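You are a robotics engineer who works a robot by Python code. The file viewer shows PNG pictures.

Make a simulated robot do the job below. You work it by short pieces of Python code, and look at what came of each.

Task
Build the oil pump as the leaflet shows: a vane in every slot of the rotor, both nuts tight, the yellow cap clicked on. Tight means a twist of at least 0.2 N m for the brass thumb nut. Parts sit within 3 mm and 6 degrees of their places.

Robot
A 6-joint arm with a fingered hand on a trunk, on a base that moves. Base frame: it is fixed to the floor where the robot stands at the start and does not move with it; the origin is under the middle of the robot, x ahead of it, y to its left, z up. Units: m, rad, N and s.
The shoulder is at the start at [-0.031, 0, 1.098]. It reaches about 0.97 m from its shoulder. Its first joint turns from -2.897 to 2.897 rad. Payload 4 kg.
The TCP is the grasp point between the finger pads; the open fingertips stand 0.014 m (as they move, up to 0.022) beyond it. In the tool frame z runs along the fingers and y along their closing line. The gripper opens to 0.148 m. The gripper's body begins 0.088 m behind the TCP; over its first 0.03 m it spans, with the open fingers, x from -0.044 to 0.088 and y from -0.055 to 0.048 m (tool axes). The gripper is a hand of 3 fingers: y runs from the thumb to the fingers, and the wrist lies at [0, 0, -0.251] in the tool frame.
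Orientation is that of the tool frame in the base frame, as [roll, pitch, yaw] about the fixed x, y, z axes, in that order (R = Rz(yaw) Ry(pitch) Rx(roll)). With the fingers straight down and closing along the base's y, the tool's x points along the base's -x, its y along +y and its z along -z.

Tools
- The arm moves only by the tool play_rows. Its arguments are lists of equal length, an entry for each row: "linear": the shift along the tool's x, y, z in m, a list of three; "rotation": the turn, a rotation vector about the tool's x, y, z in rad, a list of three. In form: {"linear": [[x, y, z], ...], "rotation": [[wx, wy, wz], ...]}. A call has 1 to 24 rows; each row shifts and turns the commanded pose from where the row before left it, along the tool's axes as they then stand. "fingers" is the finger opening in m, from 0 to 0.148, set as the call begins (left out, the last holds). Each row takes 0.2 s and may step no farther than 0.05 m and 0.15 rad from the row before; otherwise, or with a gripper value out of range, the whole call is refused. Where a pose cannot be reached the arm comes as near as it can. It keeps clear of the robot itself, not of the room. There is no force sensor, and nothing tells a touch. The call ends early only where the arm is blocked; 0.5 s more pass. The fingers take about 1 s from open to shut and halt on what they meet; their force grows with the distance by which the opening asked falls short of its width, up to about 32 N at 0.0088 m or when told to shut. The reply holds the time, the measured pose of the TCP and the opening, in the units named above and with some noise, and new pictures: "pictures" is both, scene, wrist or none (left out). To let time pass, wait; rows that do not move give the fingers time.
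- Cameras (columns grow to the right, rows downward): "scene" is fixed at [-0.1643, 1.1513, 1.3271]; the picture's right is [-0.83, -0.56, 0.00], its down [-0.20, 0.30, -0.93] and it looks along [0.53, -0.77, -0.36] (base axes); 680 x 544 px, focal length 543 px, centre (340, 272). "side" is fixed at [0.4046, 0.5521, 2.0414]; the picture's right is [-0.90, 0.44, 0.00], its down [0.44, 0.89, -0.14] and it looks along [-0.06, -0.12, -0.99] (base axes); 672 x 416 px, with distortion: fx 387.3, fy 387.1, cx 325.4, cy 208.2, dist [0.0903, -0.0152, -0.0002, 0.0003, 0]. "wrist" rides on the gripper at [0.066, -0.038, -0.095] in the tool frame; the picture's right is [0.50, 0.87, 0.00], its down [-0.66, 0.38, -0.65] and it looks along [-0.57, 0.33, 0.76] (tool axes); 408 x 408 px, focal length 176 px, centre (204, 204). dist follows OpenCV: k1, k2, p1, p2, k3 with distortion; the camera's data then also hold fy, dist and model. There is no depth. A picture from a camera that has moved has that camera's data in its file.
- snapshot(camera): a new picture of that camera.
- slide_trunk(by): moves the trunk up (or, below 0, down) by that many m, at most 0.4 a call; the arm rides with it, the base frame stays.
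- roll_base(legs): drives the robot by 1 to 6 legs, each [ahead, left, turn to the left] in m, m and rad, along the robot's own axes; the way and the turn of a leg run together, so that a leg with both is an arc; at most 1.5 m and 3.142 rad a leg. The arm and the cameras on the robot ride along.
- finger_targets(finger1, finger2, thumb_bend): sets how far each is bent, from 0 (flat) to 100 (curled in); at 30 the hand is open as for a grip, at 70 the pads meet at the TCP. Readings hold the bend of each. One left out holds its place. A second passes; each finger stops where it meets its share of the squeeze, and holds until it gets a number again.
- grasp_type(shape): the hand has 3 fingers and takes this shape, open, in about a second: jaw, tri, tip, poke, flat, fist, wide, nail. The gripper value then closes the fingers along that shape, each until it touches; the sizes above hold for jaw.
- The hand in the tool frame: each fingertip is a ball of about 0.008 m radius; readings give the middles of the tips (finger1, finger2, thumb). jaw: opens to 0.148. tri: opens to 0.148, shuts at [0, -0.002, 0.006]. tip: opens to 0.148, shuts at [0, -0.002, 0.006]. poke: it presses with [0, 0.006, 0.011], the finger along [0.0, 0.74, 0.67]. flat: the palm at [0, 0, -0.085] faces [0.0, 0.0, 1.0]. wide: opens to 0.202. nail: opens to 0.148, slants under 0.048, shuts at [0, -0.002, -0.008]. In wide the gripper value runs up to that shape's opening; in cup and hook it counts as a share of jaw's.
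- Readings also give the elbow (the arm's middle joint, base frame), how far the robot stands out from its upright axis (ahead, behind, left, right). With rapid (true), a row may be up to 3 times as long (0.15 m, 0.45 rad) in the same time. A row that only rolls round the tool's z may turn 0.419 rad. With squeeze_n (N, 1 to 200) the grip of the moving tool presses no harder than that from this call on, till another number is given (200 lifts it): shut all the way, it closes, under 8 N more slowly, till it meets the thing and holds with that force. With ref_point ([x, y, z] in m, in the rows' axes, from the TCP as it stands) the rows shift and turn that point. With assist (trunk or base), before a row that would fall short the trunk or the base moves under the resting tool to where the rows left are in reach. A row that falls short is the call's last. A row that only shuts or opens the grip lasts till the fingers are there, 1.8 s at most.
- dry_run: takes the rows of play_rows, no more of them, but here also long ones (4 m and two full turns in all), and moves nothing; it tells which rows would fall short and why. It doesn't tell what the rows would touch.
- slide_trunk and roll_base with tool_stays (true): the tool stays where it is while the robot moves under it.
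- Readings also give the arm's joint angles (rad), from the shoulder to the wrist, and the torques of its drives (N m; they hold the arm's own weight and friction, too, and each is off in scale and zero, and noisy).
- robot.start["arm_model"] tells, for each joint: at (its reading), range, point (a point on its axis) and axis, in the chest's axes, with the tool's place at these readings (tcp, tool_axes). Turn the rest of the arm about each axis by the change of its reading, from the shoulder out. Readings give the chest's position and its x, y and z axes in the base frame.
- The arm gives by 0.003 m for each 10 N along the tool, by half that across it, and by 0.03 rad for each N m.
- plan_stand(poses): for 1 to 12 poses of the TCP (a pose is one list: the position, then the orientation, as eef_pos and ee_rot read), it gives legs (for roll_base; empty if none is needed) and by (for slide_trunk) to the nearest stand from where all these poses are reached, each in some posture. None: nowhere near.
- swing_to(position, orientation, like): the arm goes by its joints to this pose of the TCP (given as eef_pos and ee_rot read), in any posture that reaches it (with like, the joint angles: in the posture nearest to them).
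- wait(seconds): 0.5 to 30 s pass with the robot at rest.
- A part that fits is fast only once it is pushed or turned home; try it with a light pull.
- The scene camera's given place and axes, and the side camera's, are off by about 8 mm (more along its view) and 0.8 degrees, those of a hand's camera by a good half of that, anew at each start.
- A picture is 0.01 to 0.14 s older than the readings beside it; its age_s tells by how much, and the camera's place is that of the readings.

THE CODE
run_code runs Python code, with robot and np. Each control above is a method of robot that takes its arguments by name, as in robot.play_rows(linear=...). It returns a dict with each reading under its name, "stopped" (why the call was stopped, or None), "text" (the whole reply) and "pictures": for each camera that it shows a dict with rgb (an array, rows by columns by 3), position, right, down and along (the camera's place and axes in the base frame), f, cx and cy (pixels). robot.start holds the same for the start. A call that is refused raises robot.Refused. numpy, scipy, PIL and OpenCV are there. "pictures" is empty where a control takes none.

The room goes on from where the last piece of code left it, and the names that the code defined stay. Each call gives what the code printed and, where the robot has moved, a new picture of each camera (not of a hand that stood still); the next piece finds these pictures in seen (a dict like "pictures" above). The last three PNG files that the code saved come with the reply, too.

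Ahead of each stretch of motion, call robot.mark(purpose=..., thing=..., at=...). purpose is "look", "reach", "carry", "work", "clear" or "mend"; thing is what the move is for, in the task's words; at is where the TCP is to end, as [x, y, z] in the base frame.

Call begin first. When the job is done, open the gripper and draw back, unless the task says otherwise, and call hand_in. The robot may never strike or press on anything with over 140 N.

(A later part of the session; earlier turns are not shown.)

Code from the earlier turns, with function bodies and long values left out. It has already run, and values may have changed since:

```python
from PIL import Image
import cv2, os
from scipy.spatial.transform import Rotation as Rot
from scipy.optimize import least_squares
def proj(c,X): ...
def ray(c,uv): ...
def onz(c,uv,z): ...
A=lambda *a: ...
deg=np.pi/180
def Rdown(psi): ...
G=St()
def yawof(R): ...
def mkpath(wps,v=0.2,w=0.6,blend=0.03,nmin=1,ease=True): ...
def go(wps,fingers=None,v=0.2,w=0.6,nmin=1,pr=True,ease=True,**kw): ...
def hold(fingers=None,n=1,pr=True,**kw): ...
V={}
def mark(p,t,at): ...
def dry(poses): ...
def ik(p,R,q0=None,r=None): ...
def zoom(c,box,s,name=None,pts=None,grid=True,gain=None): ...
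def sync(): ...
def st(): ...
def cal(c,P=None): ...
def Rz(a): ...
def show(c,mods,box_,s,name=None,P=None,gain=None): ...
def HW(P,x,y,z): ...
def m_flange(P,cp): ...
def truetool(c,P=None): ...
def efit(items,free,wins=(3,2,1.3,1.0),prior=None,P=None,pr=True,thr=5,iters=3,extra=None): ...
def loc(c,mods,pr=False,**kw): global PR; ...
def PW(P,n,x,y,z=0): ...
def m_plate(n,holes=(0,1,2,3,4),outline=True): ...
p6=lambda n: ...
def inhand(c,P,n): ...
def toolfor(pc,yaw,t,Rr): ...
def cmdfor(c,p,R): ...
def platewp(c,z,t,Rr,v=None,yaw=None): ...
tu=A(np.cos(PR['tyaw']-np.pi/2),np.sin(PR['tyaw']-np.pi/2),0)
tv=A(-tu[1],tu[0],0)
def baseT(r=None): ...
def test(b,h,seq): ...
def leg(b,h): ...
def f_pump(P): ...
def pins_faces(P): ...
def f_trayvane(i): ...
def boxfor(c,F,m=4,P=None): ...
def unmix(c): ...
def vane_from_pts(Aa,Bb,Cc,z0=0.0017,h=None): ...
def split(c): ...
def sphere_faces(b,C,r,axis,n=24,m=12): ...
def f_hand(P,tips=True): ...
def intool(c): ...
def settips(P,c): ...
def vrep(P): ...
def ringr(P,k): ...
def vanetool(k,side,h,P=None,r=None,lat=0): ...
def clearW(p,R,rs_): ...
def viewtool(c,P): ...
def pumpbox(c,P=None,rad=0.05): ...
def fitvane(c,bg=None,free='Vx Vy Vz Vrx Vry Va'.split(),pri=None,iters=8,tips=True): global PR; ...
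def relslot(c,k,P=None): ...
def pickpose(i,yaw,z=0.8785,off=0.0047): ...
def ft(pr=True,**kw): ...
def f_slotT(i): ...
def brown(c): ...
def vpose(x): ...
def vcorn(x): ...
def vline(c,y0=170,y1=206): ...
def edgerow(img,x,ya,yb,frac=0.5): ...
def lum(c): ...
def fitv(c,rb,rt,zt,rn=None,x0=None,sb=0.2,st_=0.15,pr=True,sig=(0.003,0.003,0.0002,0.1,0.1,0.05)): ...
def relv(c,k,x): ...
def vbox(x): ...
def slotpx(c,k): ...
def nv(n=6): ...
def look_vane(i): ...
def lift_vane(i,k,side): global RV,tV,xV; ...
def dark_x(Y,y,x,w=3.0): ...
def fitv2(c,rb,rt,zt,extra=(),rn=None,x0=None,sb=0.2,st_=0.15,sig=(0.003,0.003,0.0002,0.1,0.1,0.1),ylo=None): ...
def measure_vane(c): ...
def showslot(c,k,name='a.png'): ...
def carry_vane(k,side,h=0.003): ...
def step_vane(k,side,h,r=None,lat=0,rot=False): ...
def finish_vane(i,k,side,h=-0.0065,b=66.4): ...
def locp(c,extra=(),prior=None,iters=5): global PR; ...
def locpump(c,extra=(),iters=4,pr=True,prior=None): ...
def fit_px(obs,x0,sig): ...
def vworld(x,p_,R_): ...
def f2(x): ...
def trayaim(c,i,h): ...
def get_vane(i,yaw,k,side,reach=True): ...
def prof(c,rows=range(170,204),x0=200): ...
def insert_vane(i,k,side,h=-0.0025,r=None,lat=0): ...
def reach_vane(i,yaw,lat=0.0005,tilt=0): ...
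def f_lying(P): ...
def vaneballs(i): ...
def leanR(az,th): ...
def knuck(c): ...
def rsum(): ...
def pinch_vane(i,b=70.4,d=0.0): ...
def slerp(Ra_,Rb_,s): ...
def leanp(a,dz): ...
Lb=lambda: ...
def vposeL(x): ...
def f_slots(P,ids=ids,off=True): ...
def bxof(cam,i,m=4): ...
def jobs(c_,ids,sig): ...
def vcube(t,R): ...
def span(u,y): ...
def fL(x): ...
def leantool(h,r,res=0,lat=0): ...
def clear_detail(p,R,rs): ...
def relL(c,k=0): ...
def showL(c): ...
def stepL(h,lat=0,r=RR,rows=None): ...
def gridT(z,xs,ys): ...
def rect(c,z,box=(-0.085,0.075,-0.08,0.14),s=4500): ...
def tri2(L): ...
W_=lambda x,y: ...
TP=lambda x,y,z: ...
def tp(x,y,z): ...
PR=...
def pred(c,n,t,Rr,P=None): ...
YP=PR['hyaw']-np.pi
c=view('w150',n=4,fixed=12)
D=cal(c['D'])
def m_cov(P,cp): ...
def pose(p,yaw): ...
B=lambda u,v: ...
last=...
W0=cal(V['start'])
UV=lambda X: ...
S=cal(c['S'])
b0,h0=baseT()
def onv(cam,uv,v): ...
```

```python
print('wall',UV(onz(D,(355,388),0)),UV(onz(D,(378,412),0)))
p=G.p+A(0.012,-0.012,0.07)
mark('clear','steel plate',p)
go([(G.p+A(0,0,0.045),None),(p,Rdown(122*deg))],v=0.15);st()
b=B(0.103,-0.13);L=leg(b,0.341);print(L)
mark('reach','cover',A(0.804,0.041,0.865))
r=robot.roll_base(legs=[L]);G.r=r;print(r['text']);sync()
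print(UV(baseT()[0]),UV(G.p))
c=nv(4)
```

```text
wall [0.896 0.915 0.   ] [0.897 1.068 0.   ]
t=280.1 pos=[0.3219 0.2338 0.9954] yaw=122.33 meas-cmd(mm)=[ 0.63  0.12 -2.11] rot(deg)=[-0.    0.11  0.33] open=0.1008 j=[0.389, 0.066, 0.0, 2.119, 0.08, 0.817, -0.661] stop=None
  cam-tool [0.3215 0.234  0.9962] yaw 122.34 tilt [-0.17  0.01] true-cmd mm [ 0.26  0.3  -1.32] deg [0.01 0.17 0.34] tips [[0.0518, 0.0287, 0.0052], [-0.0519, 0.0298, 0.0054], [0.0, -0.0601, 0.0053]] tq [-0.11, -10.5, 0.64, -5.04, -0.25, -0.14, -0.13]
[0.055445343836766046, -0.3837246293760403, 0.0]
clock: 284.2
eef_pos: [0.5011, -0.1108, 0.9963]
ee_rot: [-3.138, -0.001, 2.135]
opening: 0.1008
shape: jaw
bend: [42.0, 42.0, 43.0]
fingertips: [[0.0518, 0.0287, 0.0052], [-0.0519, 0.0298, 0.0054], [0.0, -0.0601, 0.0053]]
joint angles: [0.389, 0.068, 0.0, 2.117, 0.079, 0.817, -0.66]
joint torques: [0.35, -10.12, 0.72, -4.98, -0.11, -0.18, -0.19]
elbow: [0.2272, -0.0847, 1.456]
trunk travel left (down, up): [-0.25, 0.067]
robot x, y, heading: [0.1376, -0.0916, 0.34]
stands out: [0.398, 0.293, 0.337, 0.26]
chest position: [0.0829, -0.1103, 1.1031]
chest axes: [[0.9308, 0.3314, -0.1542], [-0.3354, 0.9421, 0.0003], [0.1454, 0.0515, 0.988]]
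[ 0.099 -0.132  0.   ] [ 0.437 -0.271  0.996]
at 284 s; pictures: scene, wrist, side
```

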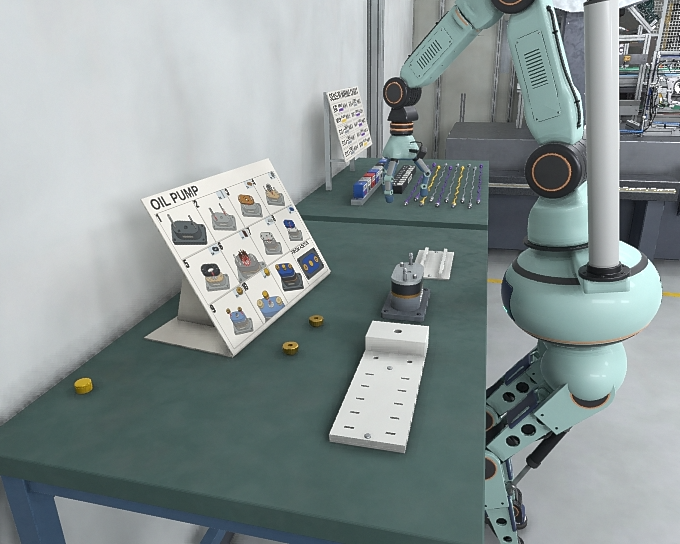

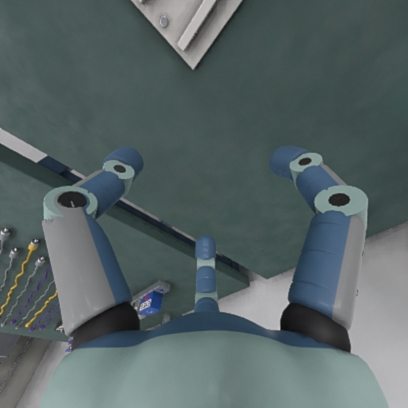

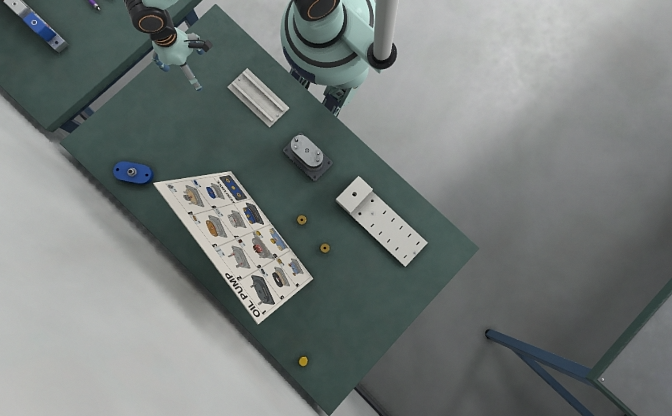

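```python
Rg=Rdown(142.6*deg);pc=A(0.804,0.041,0.0)
pg=pc+Rg@A(0,0.005,0)+A(0,0,0.908)
wps=[(A(0.72,0.0,0.965),140*deg),(pg,Rg,0.1)]
print(dry(mkpath(wps)+[(pg+Rg@A(0,0.005,0.042),Rg)])['text'])
print(ik(pg+Rg@A(0,0.005,0.042),Rg))
mark('reach','cover',pg-A(0,0,0.04))
go(wps,fingers=0.116,v=0.2);st()
c=nv(6);show(c,[m_cov],(80,60,330,310),4,'a.png');
```

```text
every row is in reach
fingertips at the last pose, as now bent (base frame): [[0.787, 0.104, 0.86], [0.87, 0.042, 0.86], [0.774, 0.002, 0.86]]
(array([ 0.1337,  1.1405,  0.    ,  0.5233,  0.0209,  1.3242, -0.7134]), np.float64(1.8928267684881362e-08))
t=287.6 pos=[0.8078 0.0448 0.9079] yaw=142.44 meas-cmd(mm)=[ 0.76 -0.17 -0.1 ] rot(deg)=[-0.24  0.11 -0.16] open=0.114 j=[0.136, 1.086, 0.0, 0.515, 0.019, 1.391, -0.71] stop=None
  cam-tool [0.8077 0.0448 0.909 ] yaw 142.32 tilt [-0.12 -0.07] true-cmd mm [ 0.63 -0.15  0.96] deg [-0.07  0.11 -0.28] tips [[0.0571, 0.0336, 0.0057], [-0.0574, 0.033, 0.0068], [0.0, -0.0661, 0.0069]] tq [0.45, -24.48, 0.61, -6.33, -0.14, -0.25, -0.19]
at 288 s; pictures: scene, wrist, side, a.png
```

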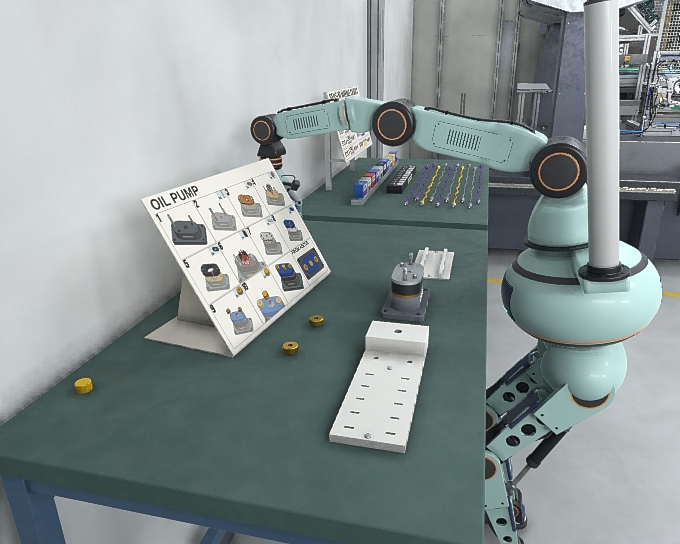

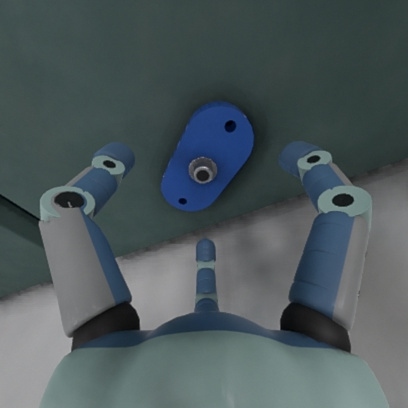

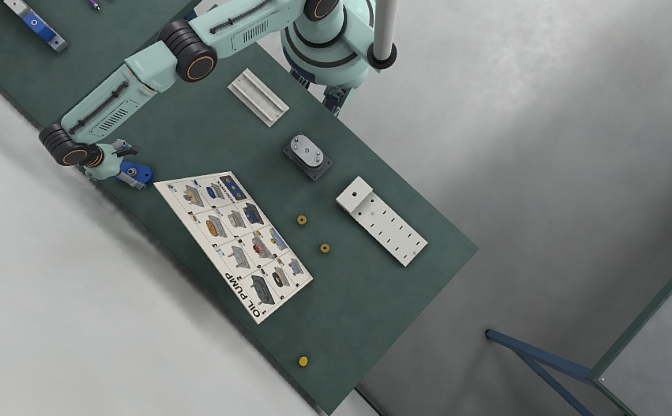

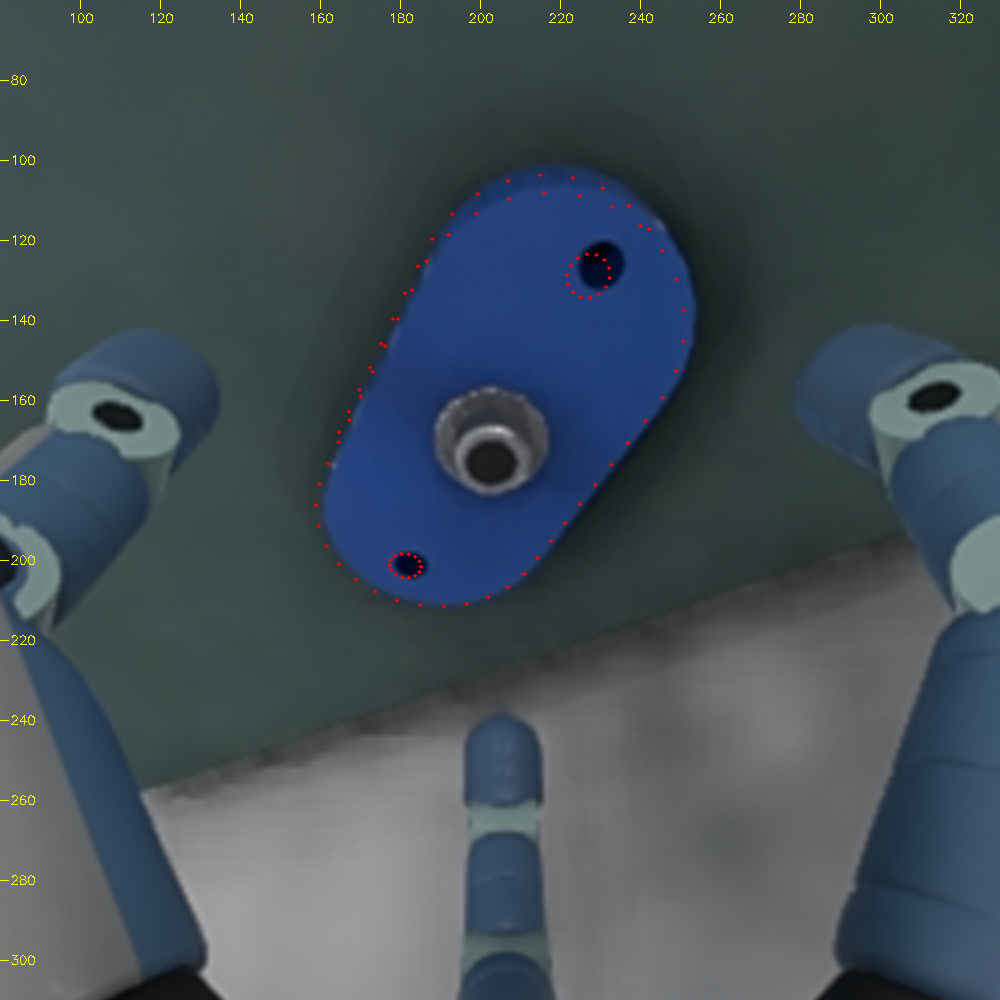

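```python
P=dict(PR);P['Cx']+=0.000;P['Cy']+=0.002
P=efit([(c,m_plate('C',holes=(1,2)))],['Cx','Cy','Ca'],P=P,wins=(4,3,2))
P=efit([(c,m_plate('C',holes=(1,2)))],['Cx','Cy','Cz','Ca','CC','CR','Cr1','Ct'],P=P,wins=(2,1.3,1))
show(c,[m_cov],(145,90,270,220),8,'a.png',P=P,gain=(0,160));inhand(c,P,'C');
```

```text
Cx=0.80450(50.00) Cy=0.04250(50.00) Ca=-0.65275(50.00)
rms [(0, 0)]
Cx=0.80450(50.00) Cy=0.04250(50.00) Cz=0.86600(50.00) Ca=-0.65275(50.00) CC=0.02700(50.00) CR=0.03000(50.00) Cr1=0.00430(50.00) Ct=0.01550(50.00)
rms [(0, 0)]
in hand mm [ 1.05 -3.68 42.97] rot deg [ -0.08   0.19 179.72]
at 288 s; pictures: a.png
```

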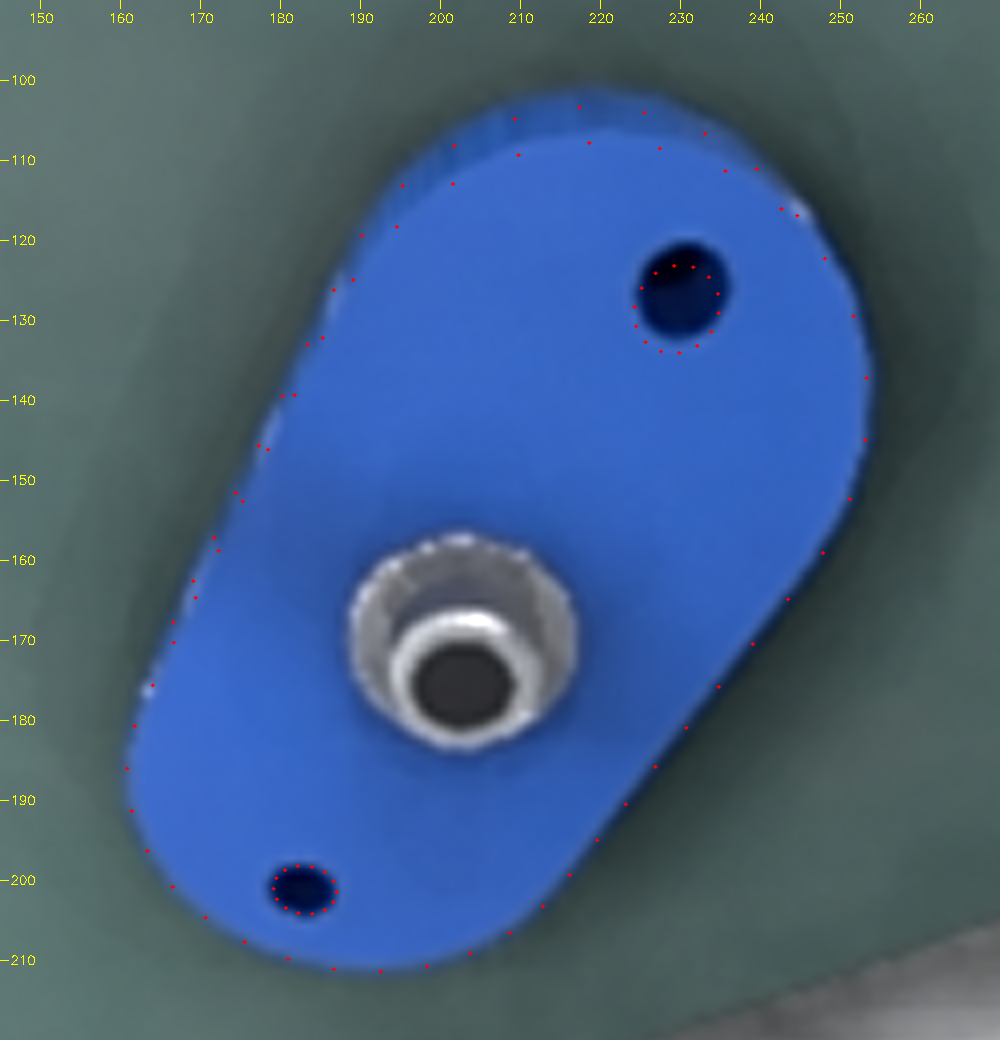

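```python
img=c['f32'];print([img[y,x].round() for x,y in [(210,140),(190,185),(215,104),(120,152),(295,152),(205,250),(110,190),(300,185)]])
def covmask(c):
    img=c['f32'];r,g,b=[img[...,k]+1 for k in range(3)]
    cov=cv2.morphologyEx(((b/g>1.62)&(b/r>2.3)).astype(np.uint8),cv2.MORPH_OPEN,np.ones((3,3),np.uint8))
    cov=cv2.dilate(cov,np.ones((5,5),np.uint8))>0
    fin=((b/r>1.45)&(b/g>1.22)&~cov).astype(np.uint8);fin=cv2.morphologyEx(fin,cv2.MORPH_OPEN,np.ones((4,4),np.uint8))
    c['mask']=cv2.dilate(fin,np.ones((9,9),np.uint8))>0
    c['mask'][305:]=True
    return c['mask']
m=covmask(c);Image.fromarray(np.where(m[...,None],img*0.3+A(120,0,0),img).clip(0,255).astype(np.uint8)).resize((816,816)).save('b.png')
P=efit([(c,m_plate('C',holes=(1,2)))],['Cx','Cy','Ca','Cz'],P=P,wins=(4,3,2))
P=efit([(c,m_plate('C',holes=(1,2)))],['Cx','Cy','Cz','Ca','CC','CR','Cr1','Ct'],P=P,wins=(2,1.3,1))
show(c,[m_cov],(145,90,270,220),8,'a.png',P=P,gain=(0,160));inhand(c,P,'C');
```

```text
[array([ 35.,  65., 124.]), array([ 32.,  58., 113.]), array([ 28.,  55., 103.]), array([54., 74., 96.]), array([ 56.,  78., 101.]), array([ 60.,  81., 106.]), array([37., 56., 75.]), array([48., 60., 59.])]
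Cx=0.80302(0.10) Cy=0.04275(0.06) Ca=-0.64969(1.73) Cz=0.86693(0.18)
rms [(72, 0.47)]
Cx=0.80182(0.15) Cy=0.04296(0.06) Cz=0.86933(0.29) Ca=-0.65048(1.62) CC=0.02694(0.16) CR=0.02909(0.11) Cr1=0.00440(0.06) Ct=0.01687(1.07)
rms [(72, 0.22)]
in hand mm [ 3.46 -4.96 39.64] rot deg [ -0.08   0.19 179.59]
at 288 s; pictures: b.png, a.png
```

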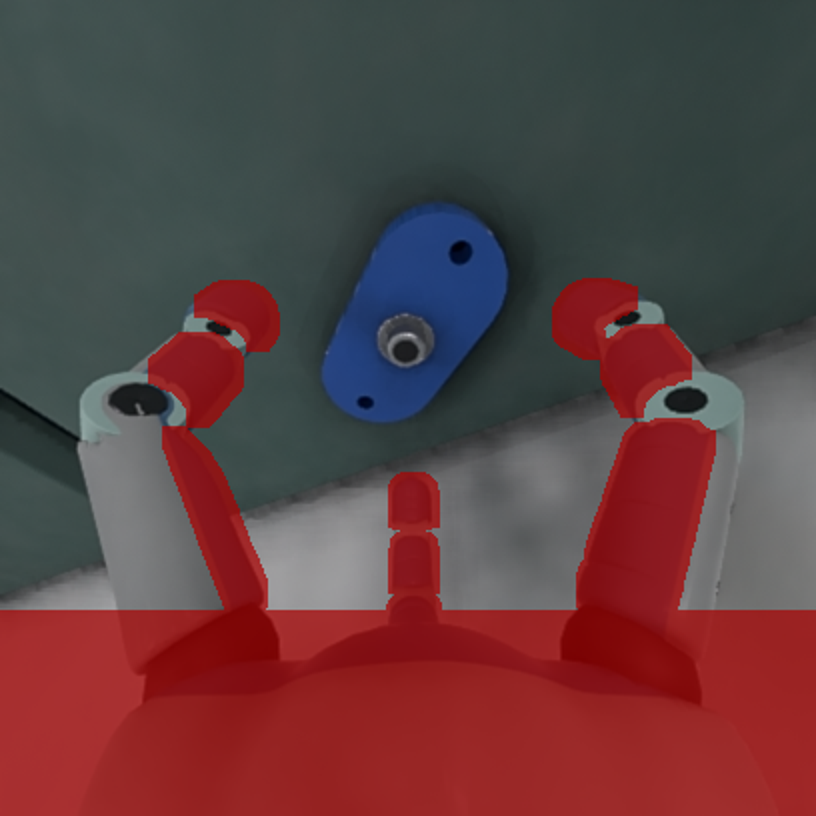

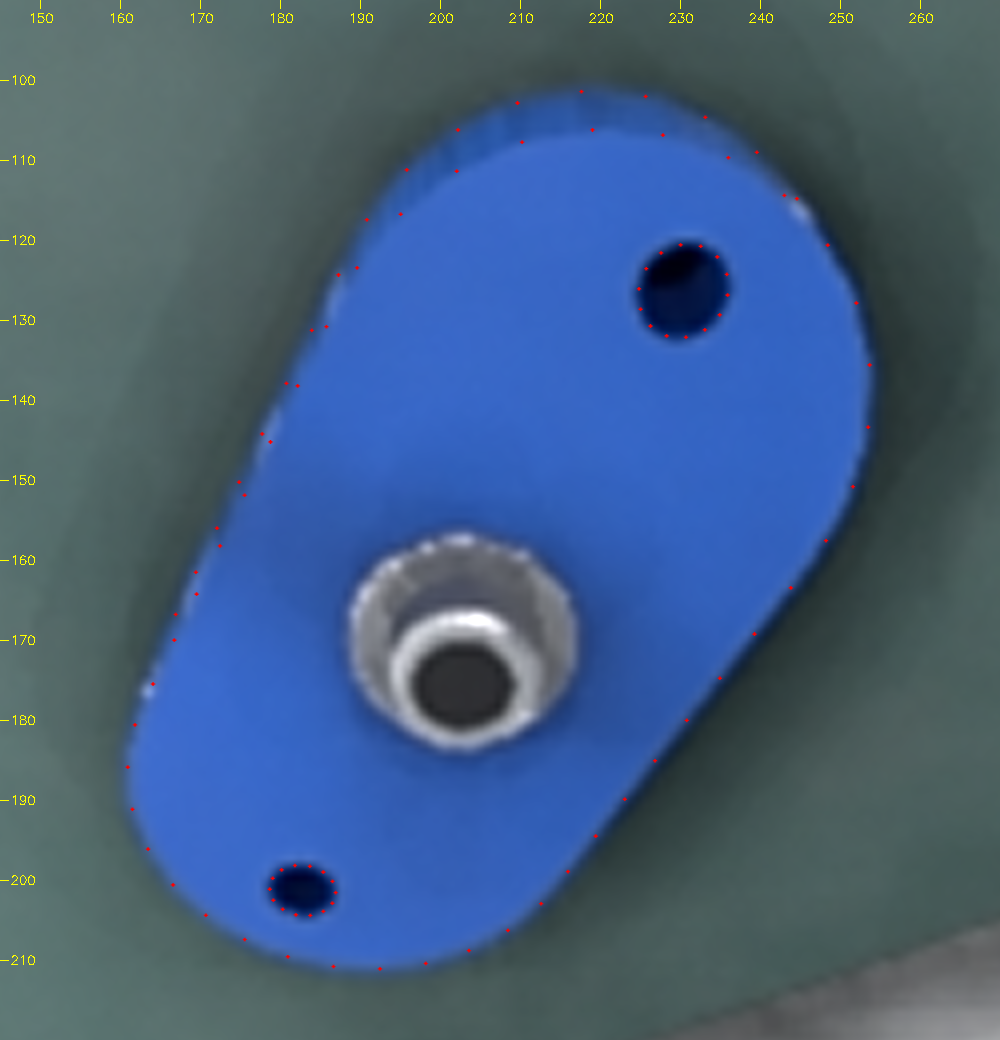

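```python
PR.update({k:v for k,v in P.items() if k[0]=='C'})
p_,R_=truetool(c);Rg=Rdown(PR['Ca']+np.pi);pt=PW(PR,'C',0,0)-Rg@A(0,-0.0085,0.0012)
p,R=cmdfor(c,pt,Rg);print(p-G.p,ik(p,R))
wps=[(A(p[0],p[1],p[2]+0.02),R),(p,R,0.05)]
print(dry(mkpath(wps))['text'])
go(wps,fingers=0.104,v=0.08);st()
mark('carry','cover',A(0.303,0.231,0.94))
hold(fingers=0.068,squeeze_n=20,n=2);st()
c=nv(6);covmask(c)
P=efit([(c,m_plate('C',holes=(1,2)))],['Cx','Cy','Ca','Cz'],wins=(4,3,2,1.3,1));t,Rr=inhand(c,P,'C')
show(c,[m_plate('C',holes=(1,2))],(100,90,300,290),5,'a.png',P=P);
```

```text
[-0.0007  0.0049 -0.0384] (array([ 0.132 ,  1.1054,  0.    ,  0.5857,  0.0218,  1.2948, -0.7197]), np.float64(9.837948514156355e-14))
every row is in reach
fingertips at the last pose, as now bent (base frame): [[0.781, 0.111, 0.863], [0.872, 0.043, 0.864], [0.767, -0.002, 0.863]]
t=289.0 pos=[0.8064 0.0503 0.8693] yaw=142.90 meas-cmd(mm)=[ 0.07  0.42 -0.27] rot(deg)=[ 0.06 -0.06 -0.12] open=0.1011 j=[0.129, 1.11, 0.0, 0.578, 0.021, 1.297, -0.714] stop=None
  cam-tool [0.8075 0.0495 0.8712] yaw 142.87 tilt [0.3  0.13] true-cmd mm [ 1.12 -0.41  1.6 ] deg [ 0.06 -0.18 -0.14] tips [[0.0521, 0.0292, 0.0063], [-0.051, 0.0297, 0.0067], [0.0001, -0.0601, 0.0059]] tq [0.28, -24.52, 0.63, -6.06, -0.16, -0.29, -0.16]
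t=290.7 pos=[0.8064 0.0502 0.8695] yaw=142.84 meas-cmd(mm)=[ 0.07  0.32 -0.07] rot(deg)=[-0.02 -0.07 -0.18] open=0.0708 j=[0.127, 1.11, 0.0, 0.576, 0.019, 1.297, -0.712] stop=None
  cam-tool [0.8062 0.0481 0.8697] yaw 142.85 tilt [ 0.3  -0.08] true-cmd mm [-0.17 -1.78  0.15] deg [-0.14 -0.19 -0.16] tips [[0.0327, 0.022, 0.0051], [-0.0316, 0.0207, 0.0049], [-0.0002, -0.0481, 0.0063]] tq [0.47, -24.46, 0.65, -6.28, -0.04, -0.11, -0.15]
Cx=0.80596(0.20) Cy=0.03846(0.11) Ca=-0.66380(4.16) Cz=0.86201(0.41)
rms [(25, 0.6)]
in hand mm [-5.62 -7.82  7.71] rot deg [  -0.45    0.19 -179.12]
at 291 s; pictures: scene, wrist, side, a.png
```

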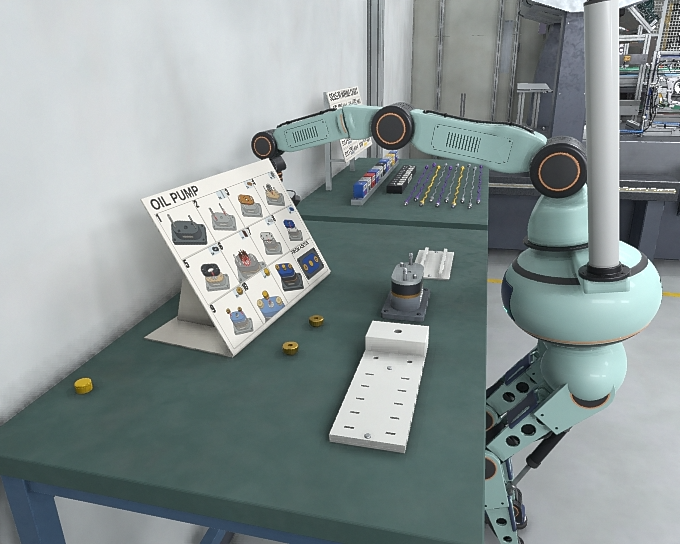

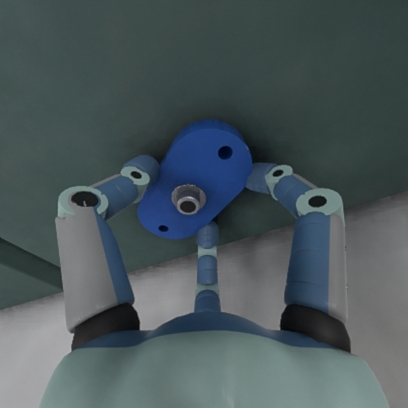

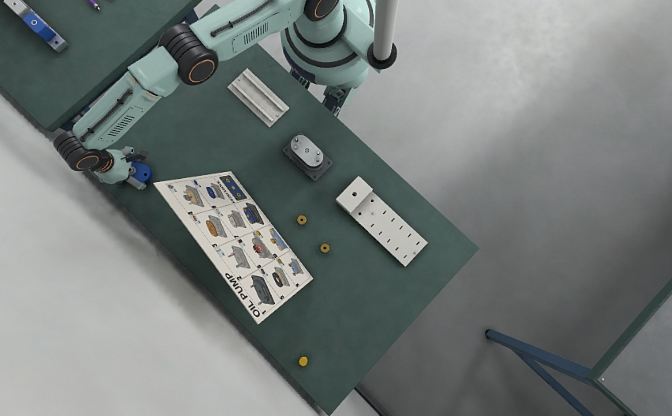

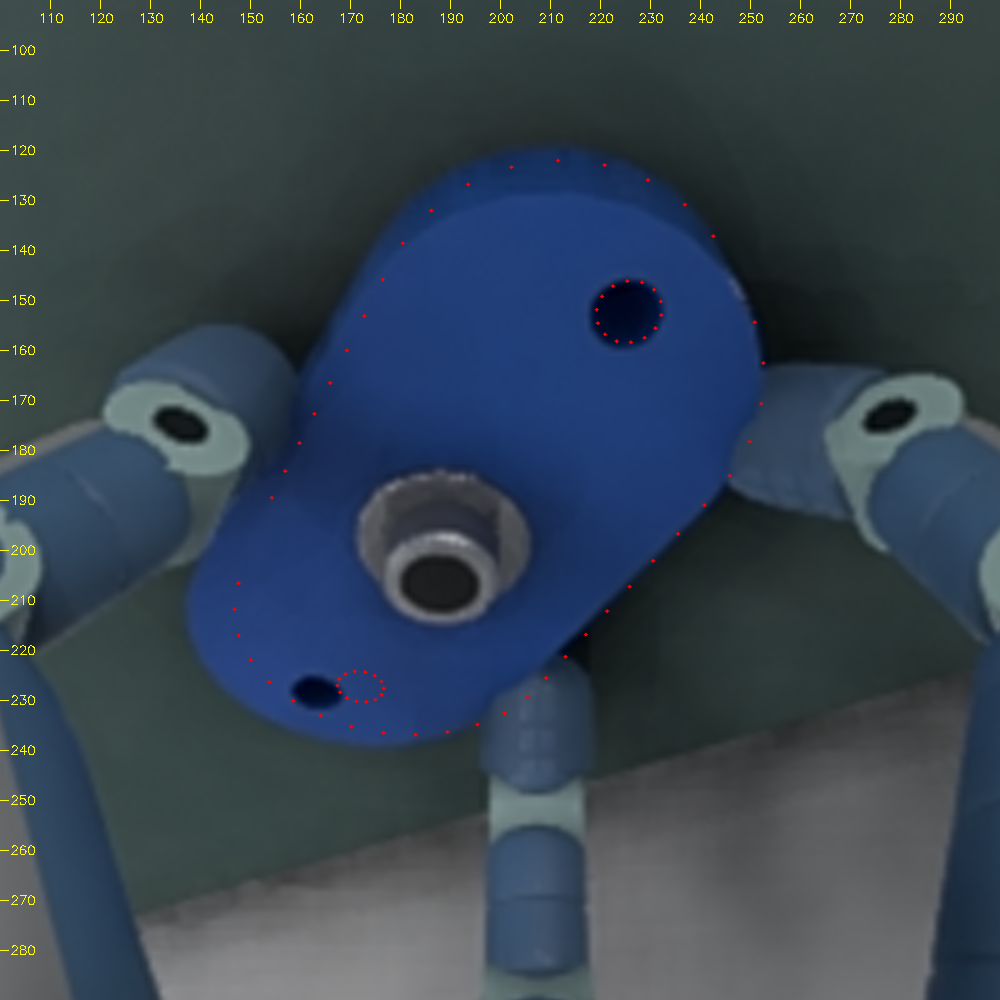

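```python
def cover2(c,near,far,P=None):
    P=dict(P or PR);cam=cal(c,P);ks=p6('C')[:4]
    def f(x):
        P.update(zip(ks,x));return np.r_[proj(cam,PW(P,'C',-0.044,0))[0]-near,proj(cam,PW(P,'C',0.044,0))[0]-far]
    s=least_squares(f,[P[k] for k in ks]);f(s.x);return P
P=cover2(c,(225.2,152.6),(163.2,228.5))
P=efit([(c,m_plate('C',holes=(1,2)))],p6('C')+['Ct'],P=P,wins=(2,1.3,1));t,Rr=inhand(c,P,'C')
show(c,[m_cov],(100,90,300,290),5,'a.png',P=P);
```

```text
Cx=0.80118(0.18) Cy=0.03527(0.07) Cz=0.86877(0.28) Ca=-0.73083(2.30) Crx=0.00432(4.75) Cry=-0.00346(5.78) Ct=0.01722(0.86)
rms [(61, 0.17)]
in hand mm [ -3.77 -13.23   0.94] rot deg [  -0.44   -0.28 -175.28]
at 291 s; pictures: a.png
```

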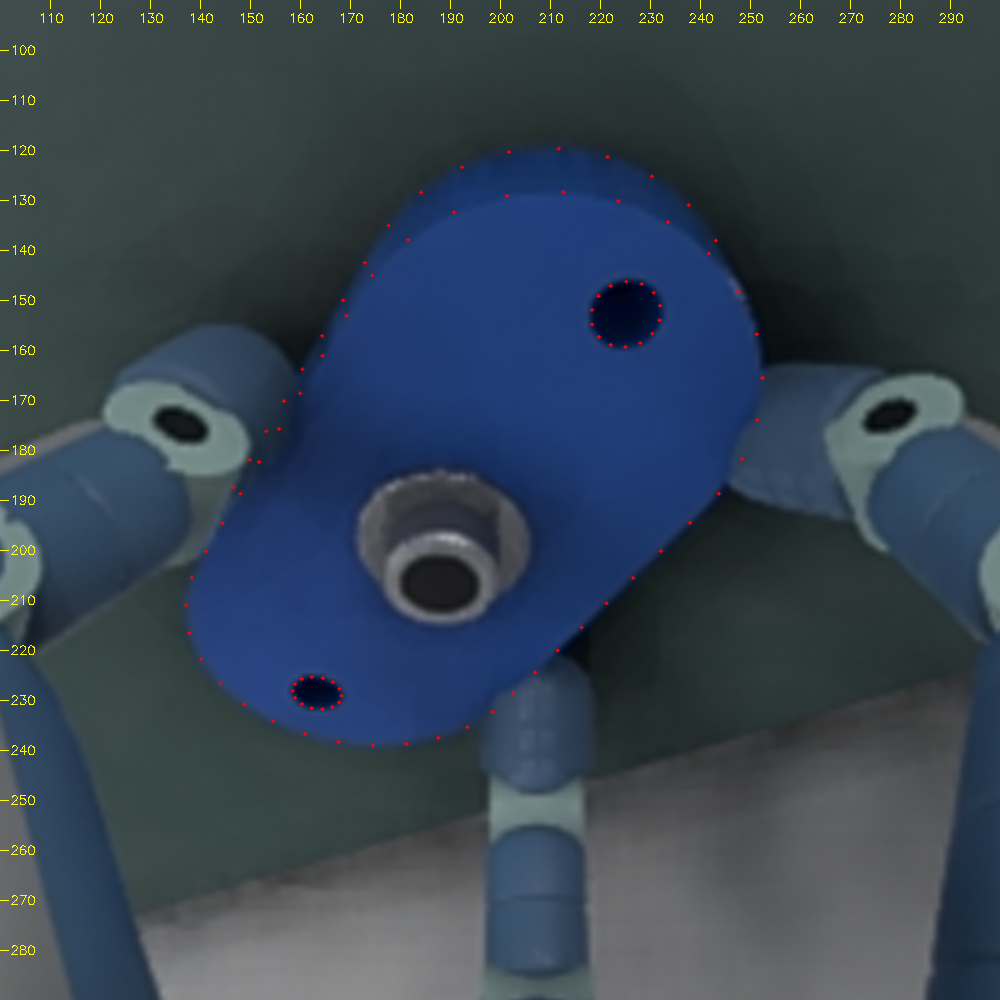

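```python
PR.update({k:v for k,v in P.items() if k[0]=='C'})
go([(G.p+A(-0.003,0,0.015),None,0.05),(G.p+A(-0.03,-0.008,0.03),None)],v=0.1);st()
c=nv(4);covmask(c)
P=efit([(c,m_plate('C',holes=(1,2)))],p6('C'),P=pred(c,'C',t,Rr),wins=(3,2,1.3,1));t2,Rr2=inhand(c,P,'C')
show(c,[m_cov],(100,90,300,290),4,'a.png',P=P);
```

```text
t=292.2 pos=[0.7775 0.0424 0.8982] yaw=142.84 meas-cmd(mm)=[ 1.17  0.52 -1.37] rot(deg)=[ 0.11 -0.09 -0.18] open=0.0718 j=[0.131, 0.911, 0.0, 0.899, 0.024, 1.173, -0.719] stop=None
  cam-tool [0.7765 0.0418 0.8993] yaw 142.83 tilt [0.31 0.19] true-cmd mm [ 0.13 -0.06 -0.3 ] deg [ 0.12 -0.19 -0.18] tips [[0.0335, 0.0191, 0.0047], [-0.0336, 0.0188, 0.0047], [-0.0002, -0.0481, 0.0063]] tq [0.33, -24.28, 0.66, -7.13, -0.19, -0.16, -0.18]
Cx=0.76977(0.10) Cy=0.02902(0.07) Cz=0.89803(0.18) Ca=-0.68855(1.77) Crx=0.01762(5.25) Cry=0.00396(4.52)
rms [(61, 0.2)]
in hand mm [ -2.4  -14.24   1.16] rot deg [  -1.44   -0.49 -177.71]
at 292 s; pictures: scene, wrist, side, a.png
```

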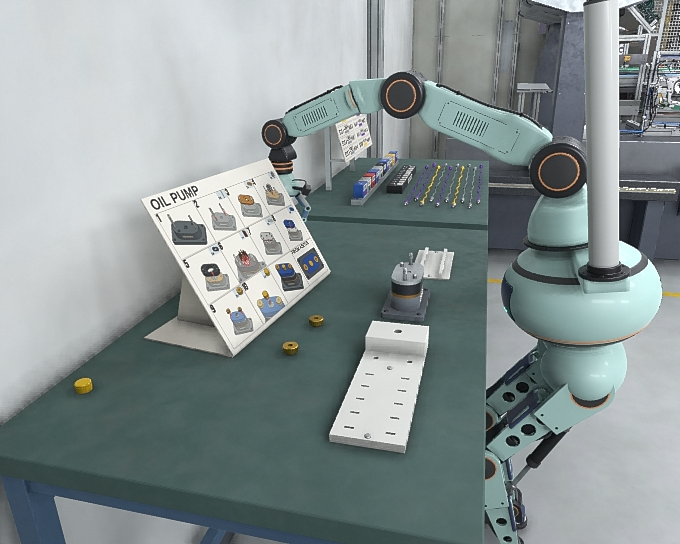

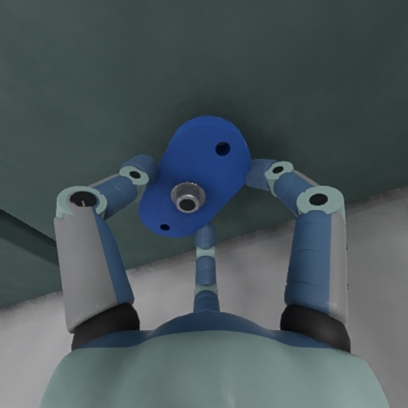

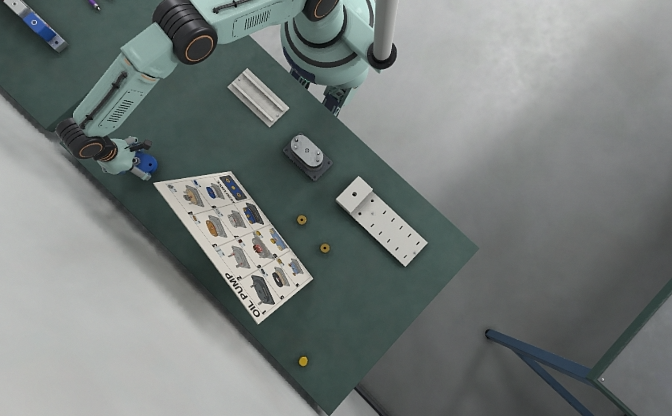

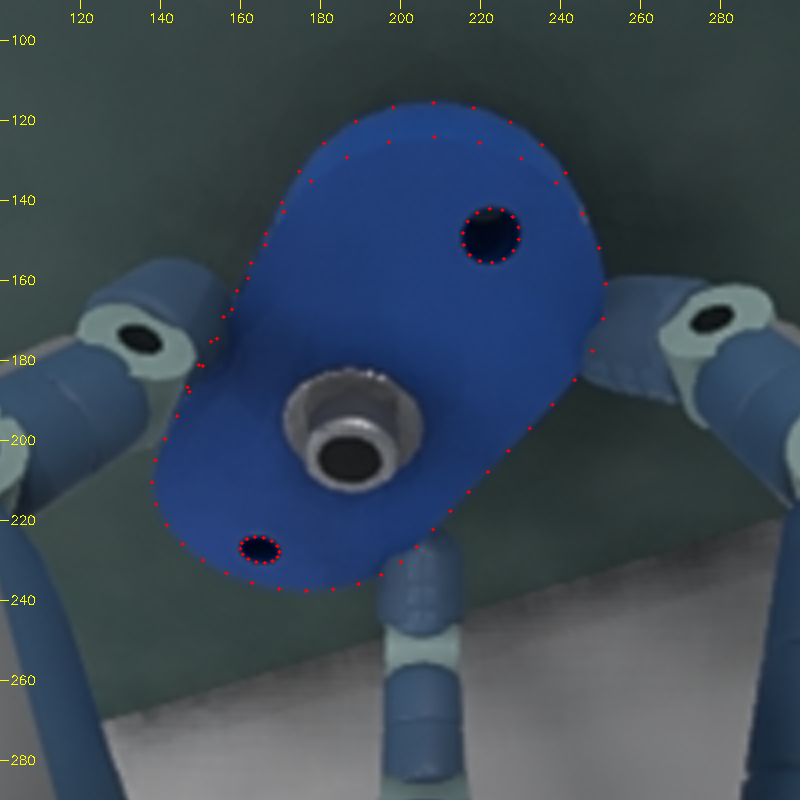

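```python
PR.update({k:P[k] for k in p6('C')});t,Rr=t2,Rr2
pg,Rg=toolfor(HW(PR,0,0,0.982),YP,t,Rr); pg=pg-A(0.0005,0,-0.0018)
print(pg,yawof(Rg)/deg)
R0=G.R.copy()
wps=[(A(0.60,0.015,0.955),slerp(R0,Rg,0.3)),(A(0.42,0.125,1.0),slerp(R0,Rg,0.8)),(pg+A(0.015,-0.015,0.01),Rg),(pg,Rg,0.06)]
mark('carry','cover',pg)
go(wps,v=0.18,w=0.55);st()
c=nv(6);covmask(c)
loc(c,[m_flange])
P=efit([(c,m_plate('C',holes=(1,2)))],p6('C'),P=pred(c,'C',t,Rr),wins=(3,2,1.3,1.0));t2,Rr2=inhand(c,P,'C')
show(c,[m_plate('C',holes=(1,2)),m_flange],(80,70,330,320),4,'a.png',P=P);
```

```text
[0.3148 0.2387 0.9848] 111.67468550338053
t=296.4 pos=[0.3148 0.2394 0.9835] yaw=112.01 meas-cmd(mm)=[ 0.03  0.7  -1.34] rot(deg)=[0.04 0.06 0.34] open=0.0721 j=[-0.738, 0.136, 0.0, 2.1, -0.155, 0.813, 0.799] stop=None
  cam-tool [0.3157 0.2387 0.984 ] yaw 111.90 tilt [-0.04 -1.07] true-cmd mm [ 0.93 -0.04 -0.88] deg [-0.09  0.07  0.22] tips [[0.0335, 0.0191, 0.0047], [-0.034, 0.0181, 0.0055], [-0.0002, -0.0496, 0.0058]] tq [-1.7, -12.25, 0.63, -5.57, -0.04, -0.1, -0.19]
w155 [0.3161 0.2388 0.9838] cam [-0.41 -0.19  0.15] eef [-1.31  0.55 -0.31] cmd [-1.34 -0.15  1.03] tilt [-0.04 -1.07] yaw 111.9
Cx=0.30363(0.11) Cy=0.23075(0.08) Cz=0.98246(0.19) Ca=-1.23359(1.91) Crx=0.00507(3.79) Cry=-0.00378(6.39)
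rms [(60, 0.31)]
in hand mm [ -2.83 -14.59   1.51] rot deg [  -1.84   -1.11 -177.41]
at 296 s; pictures: scene, wrist, side, a.png
```

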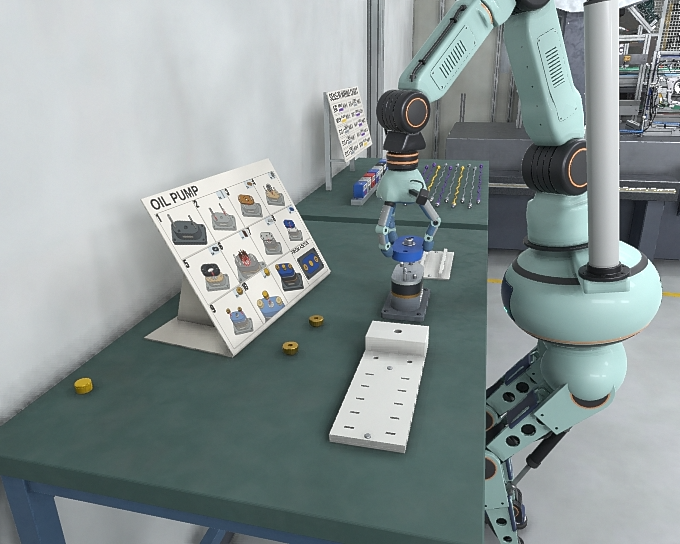

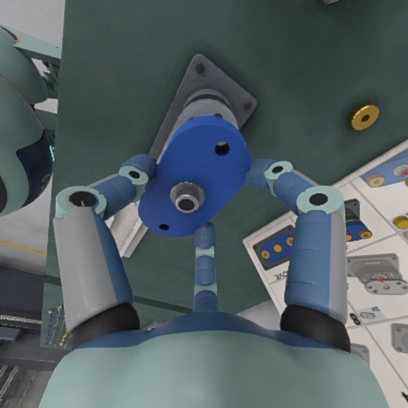

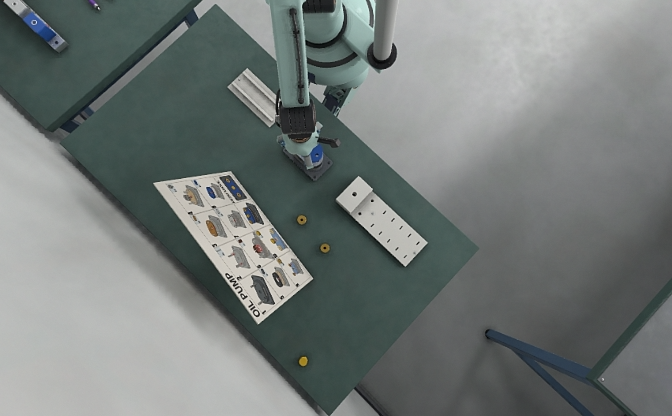

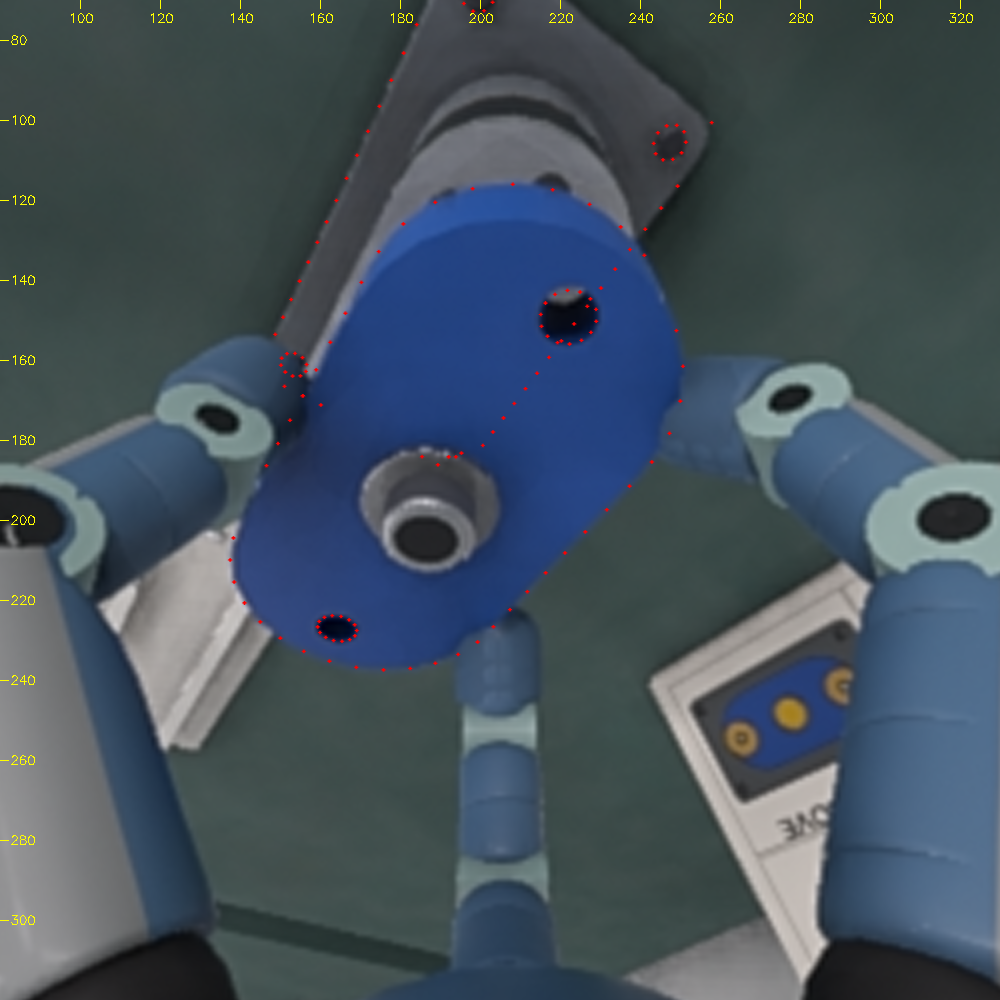

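```python
PR.update({k:P[k] for k in p6('C')});t,Rr=t2,Rr2
w1=platewp(c,0.9750,t,Rr,0.025,YP);w2=platewp(c,0.9560,t,Rr,0.02,YP)
print(w1[0]-G.p,(Rot.from_matrix(w1[1]@G.R.T).as_rotvec()/deg).round(2))
go([w1,w2]);st()
c=nv(6);covmask(c)
loc(c,[m_flange])
P=efit([(c,m_plate('C',holes=(1,2)))],p6('C'),P=pred(c,'C',t,Rr),wins=(3,2,1.3,1.0));t2,Rr2=inhand(c,P,'C')
show(c,[m_plate('C',holes=(1,2)),m_flange],(80,70,330,320),4,'a.png',P=P);
```

```text
[-0.0007  0.0005 -0.0075] [-0.29  0.22  0.06]
t=298.2 pos=[0.3156 0.2398 0.9565] yaw=112.01 meas-cmd(mm)=[ 1.54  0.64 -1.79] rot(deg)=[ 0.29 -0.05  0.27] open=0.0721 j=[-0.731, 0.185, 0.0, 2.128, -0.166, 0.737, 0.81] stop=None
  cam-tool [0.3142 0.2394 0.958 ] yaw 111.96 tilt [-0.06 -1.02] true-cmd mm [ 0.15  0.26 -0.31] deg [ 0.25 -0.12  0.22] tips [[0.0335, 0.0191, 0.0047], [-0.034, 0.0181, 0.0055], [-0.0002, -0.0496, 0.0058]] tq [-1.59, -12.44, 0.51, -4.81, -0.13, -0.24, -0.15]
w156 [0.3151 0.2392 0.9574] cam [-0.88  0.26  0.6 ] eef [ 0.5   0.65 -0.88] cmd [-1.04  0.    0.91] tilt [-0.06 -1.02] yaw 111.96
Cx=0.30250(0.11) Cy=0.23111(0.08) Cz=0.95621(0.19) Ca=-1.23108(1.90) Crx=0.00836(3.69) Cry=-0.00271(6.21)
rms [(60, 0.23)]
in hand mm [ -2.72 -14.69   1.33] rot deg [  -2.06   -1.13 -177.49]
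at 298 s; pictures: scene, wrist, side, a.png
```

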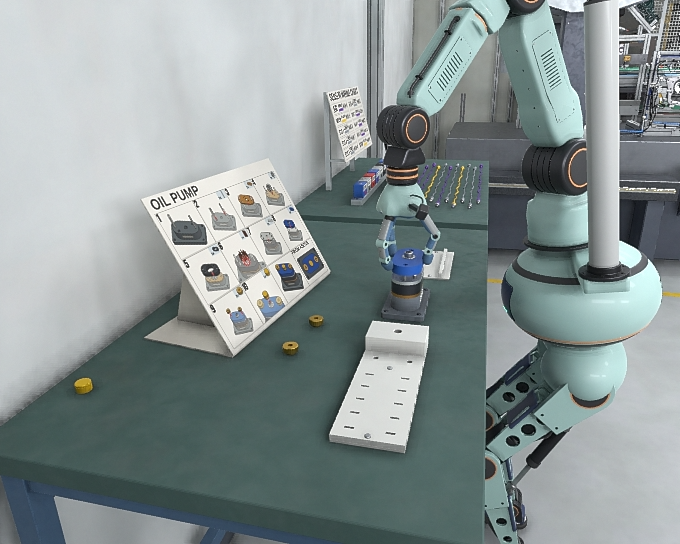

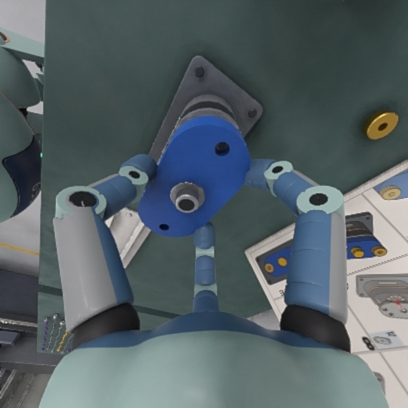

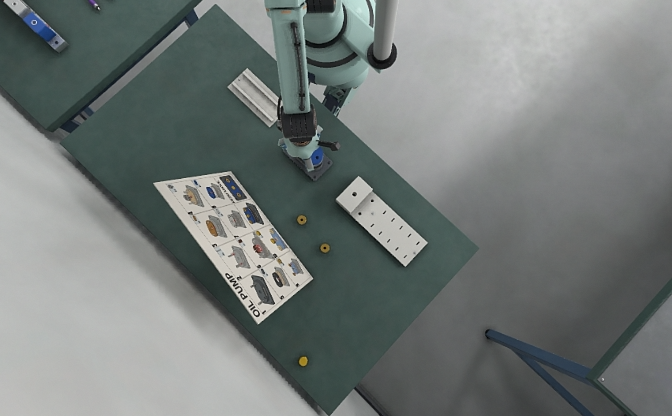

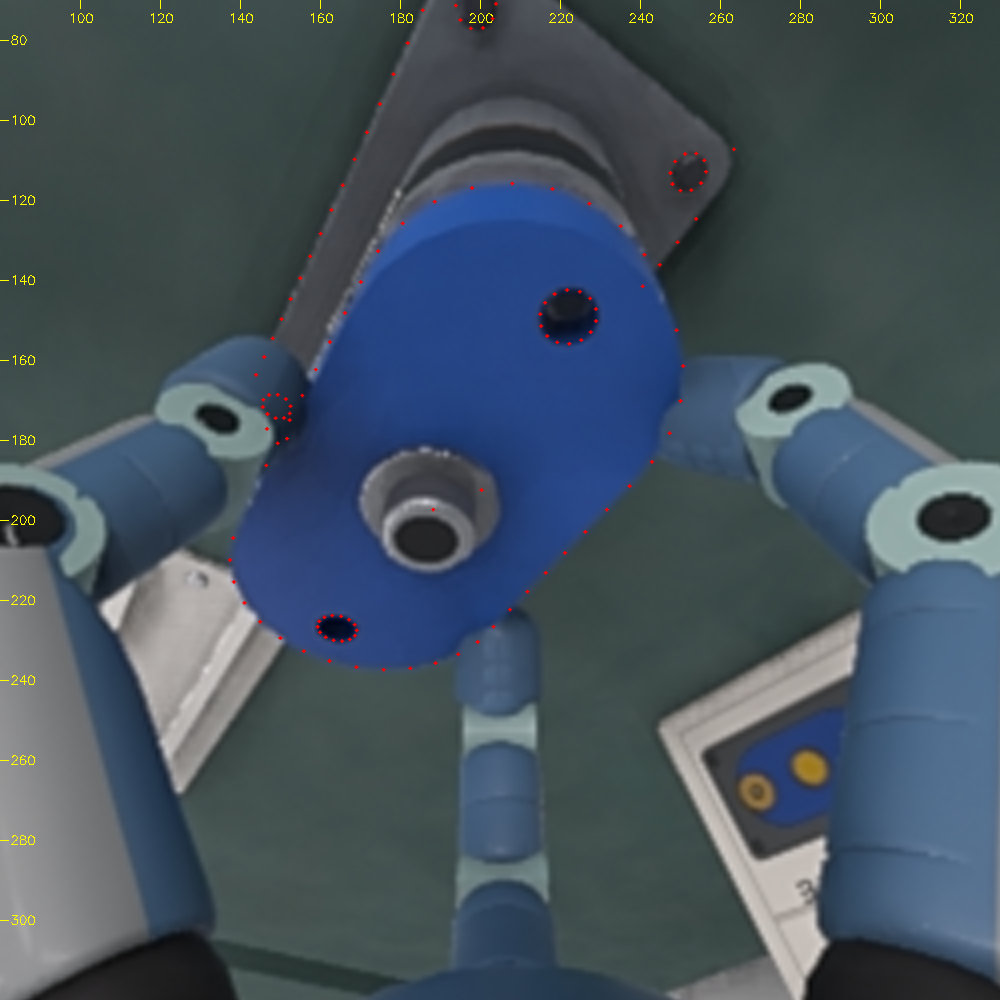

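```python
PR.update({k:P[k] for k in p6('C')});t,Rr=t2,Rr2
w2=platewp(c,0.9405,t,Rr,0.015,YP)
go([(w2[0],G.R,0.015)]);st()
c=nv(6);covmask(c)
loc(c,[m_flange])
P=efit([(c,m_plate('C',holes=()))],p6('C')[:4],P=pred(c,'C',t,Rr),wins=(3,2,1.3,1.0));t2,Rr2=inhand(c,P,'C')
show(c,[m_plate('C',holes=(1,2)),m_flange],(80,70,330,320),4,'a.png',P=P);
```

```text
t=300.1 pos=[0.3138 0.2419 0.9448] yaw=112.01 meas-cmd(mm)=[-0.71  2.67  2.31] rot(deg)=[ 0.4  -0.31  0.28] open=0.0667 j=[-0.73, 0.211, 0.0, 2.136, -0.175, 0.698, 0.817] stop=None
  cam-tool [0.3136 0.2393 0.9445] yaw 112.01 tilt [ 0.09 -0.91] true-cmd mm [-0.89  0.12  1.97] deg [ 0.36 -0.27  0.28] tips [[0.0322, 0.0178, 0.0049], [-0.0306, 0.0179, 0.0044], [-0.0005, -0.0447, 0.0057]] tq [1.14, -8.36, 0.56, -0.67, -0.67, 0.62, 0.06]
w157 [0.3146 0.2409 0.9442] cam [-1.03 -1.56  0.23] eef [-0.84  0.99  0.58] cmd [-0.13 -1.68 -1.73] tilt [ 0.1 -0.9] yaw 112.02
Cx=0.30189(0.11) Cy=0.23206(0.13) Cz=0.94381(0.19) Ca=-1.21613(4.70)
rms [(28, 0.34)]
in hand mm [ -3.42 -15.13   0.53] rot deg [  -2.06   -1.15 -178.28]
at 300 s; pictures: scene, wrist, side, a.png
```

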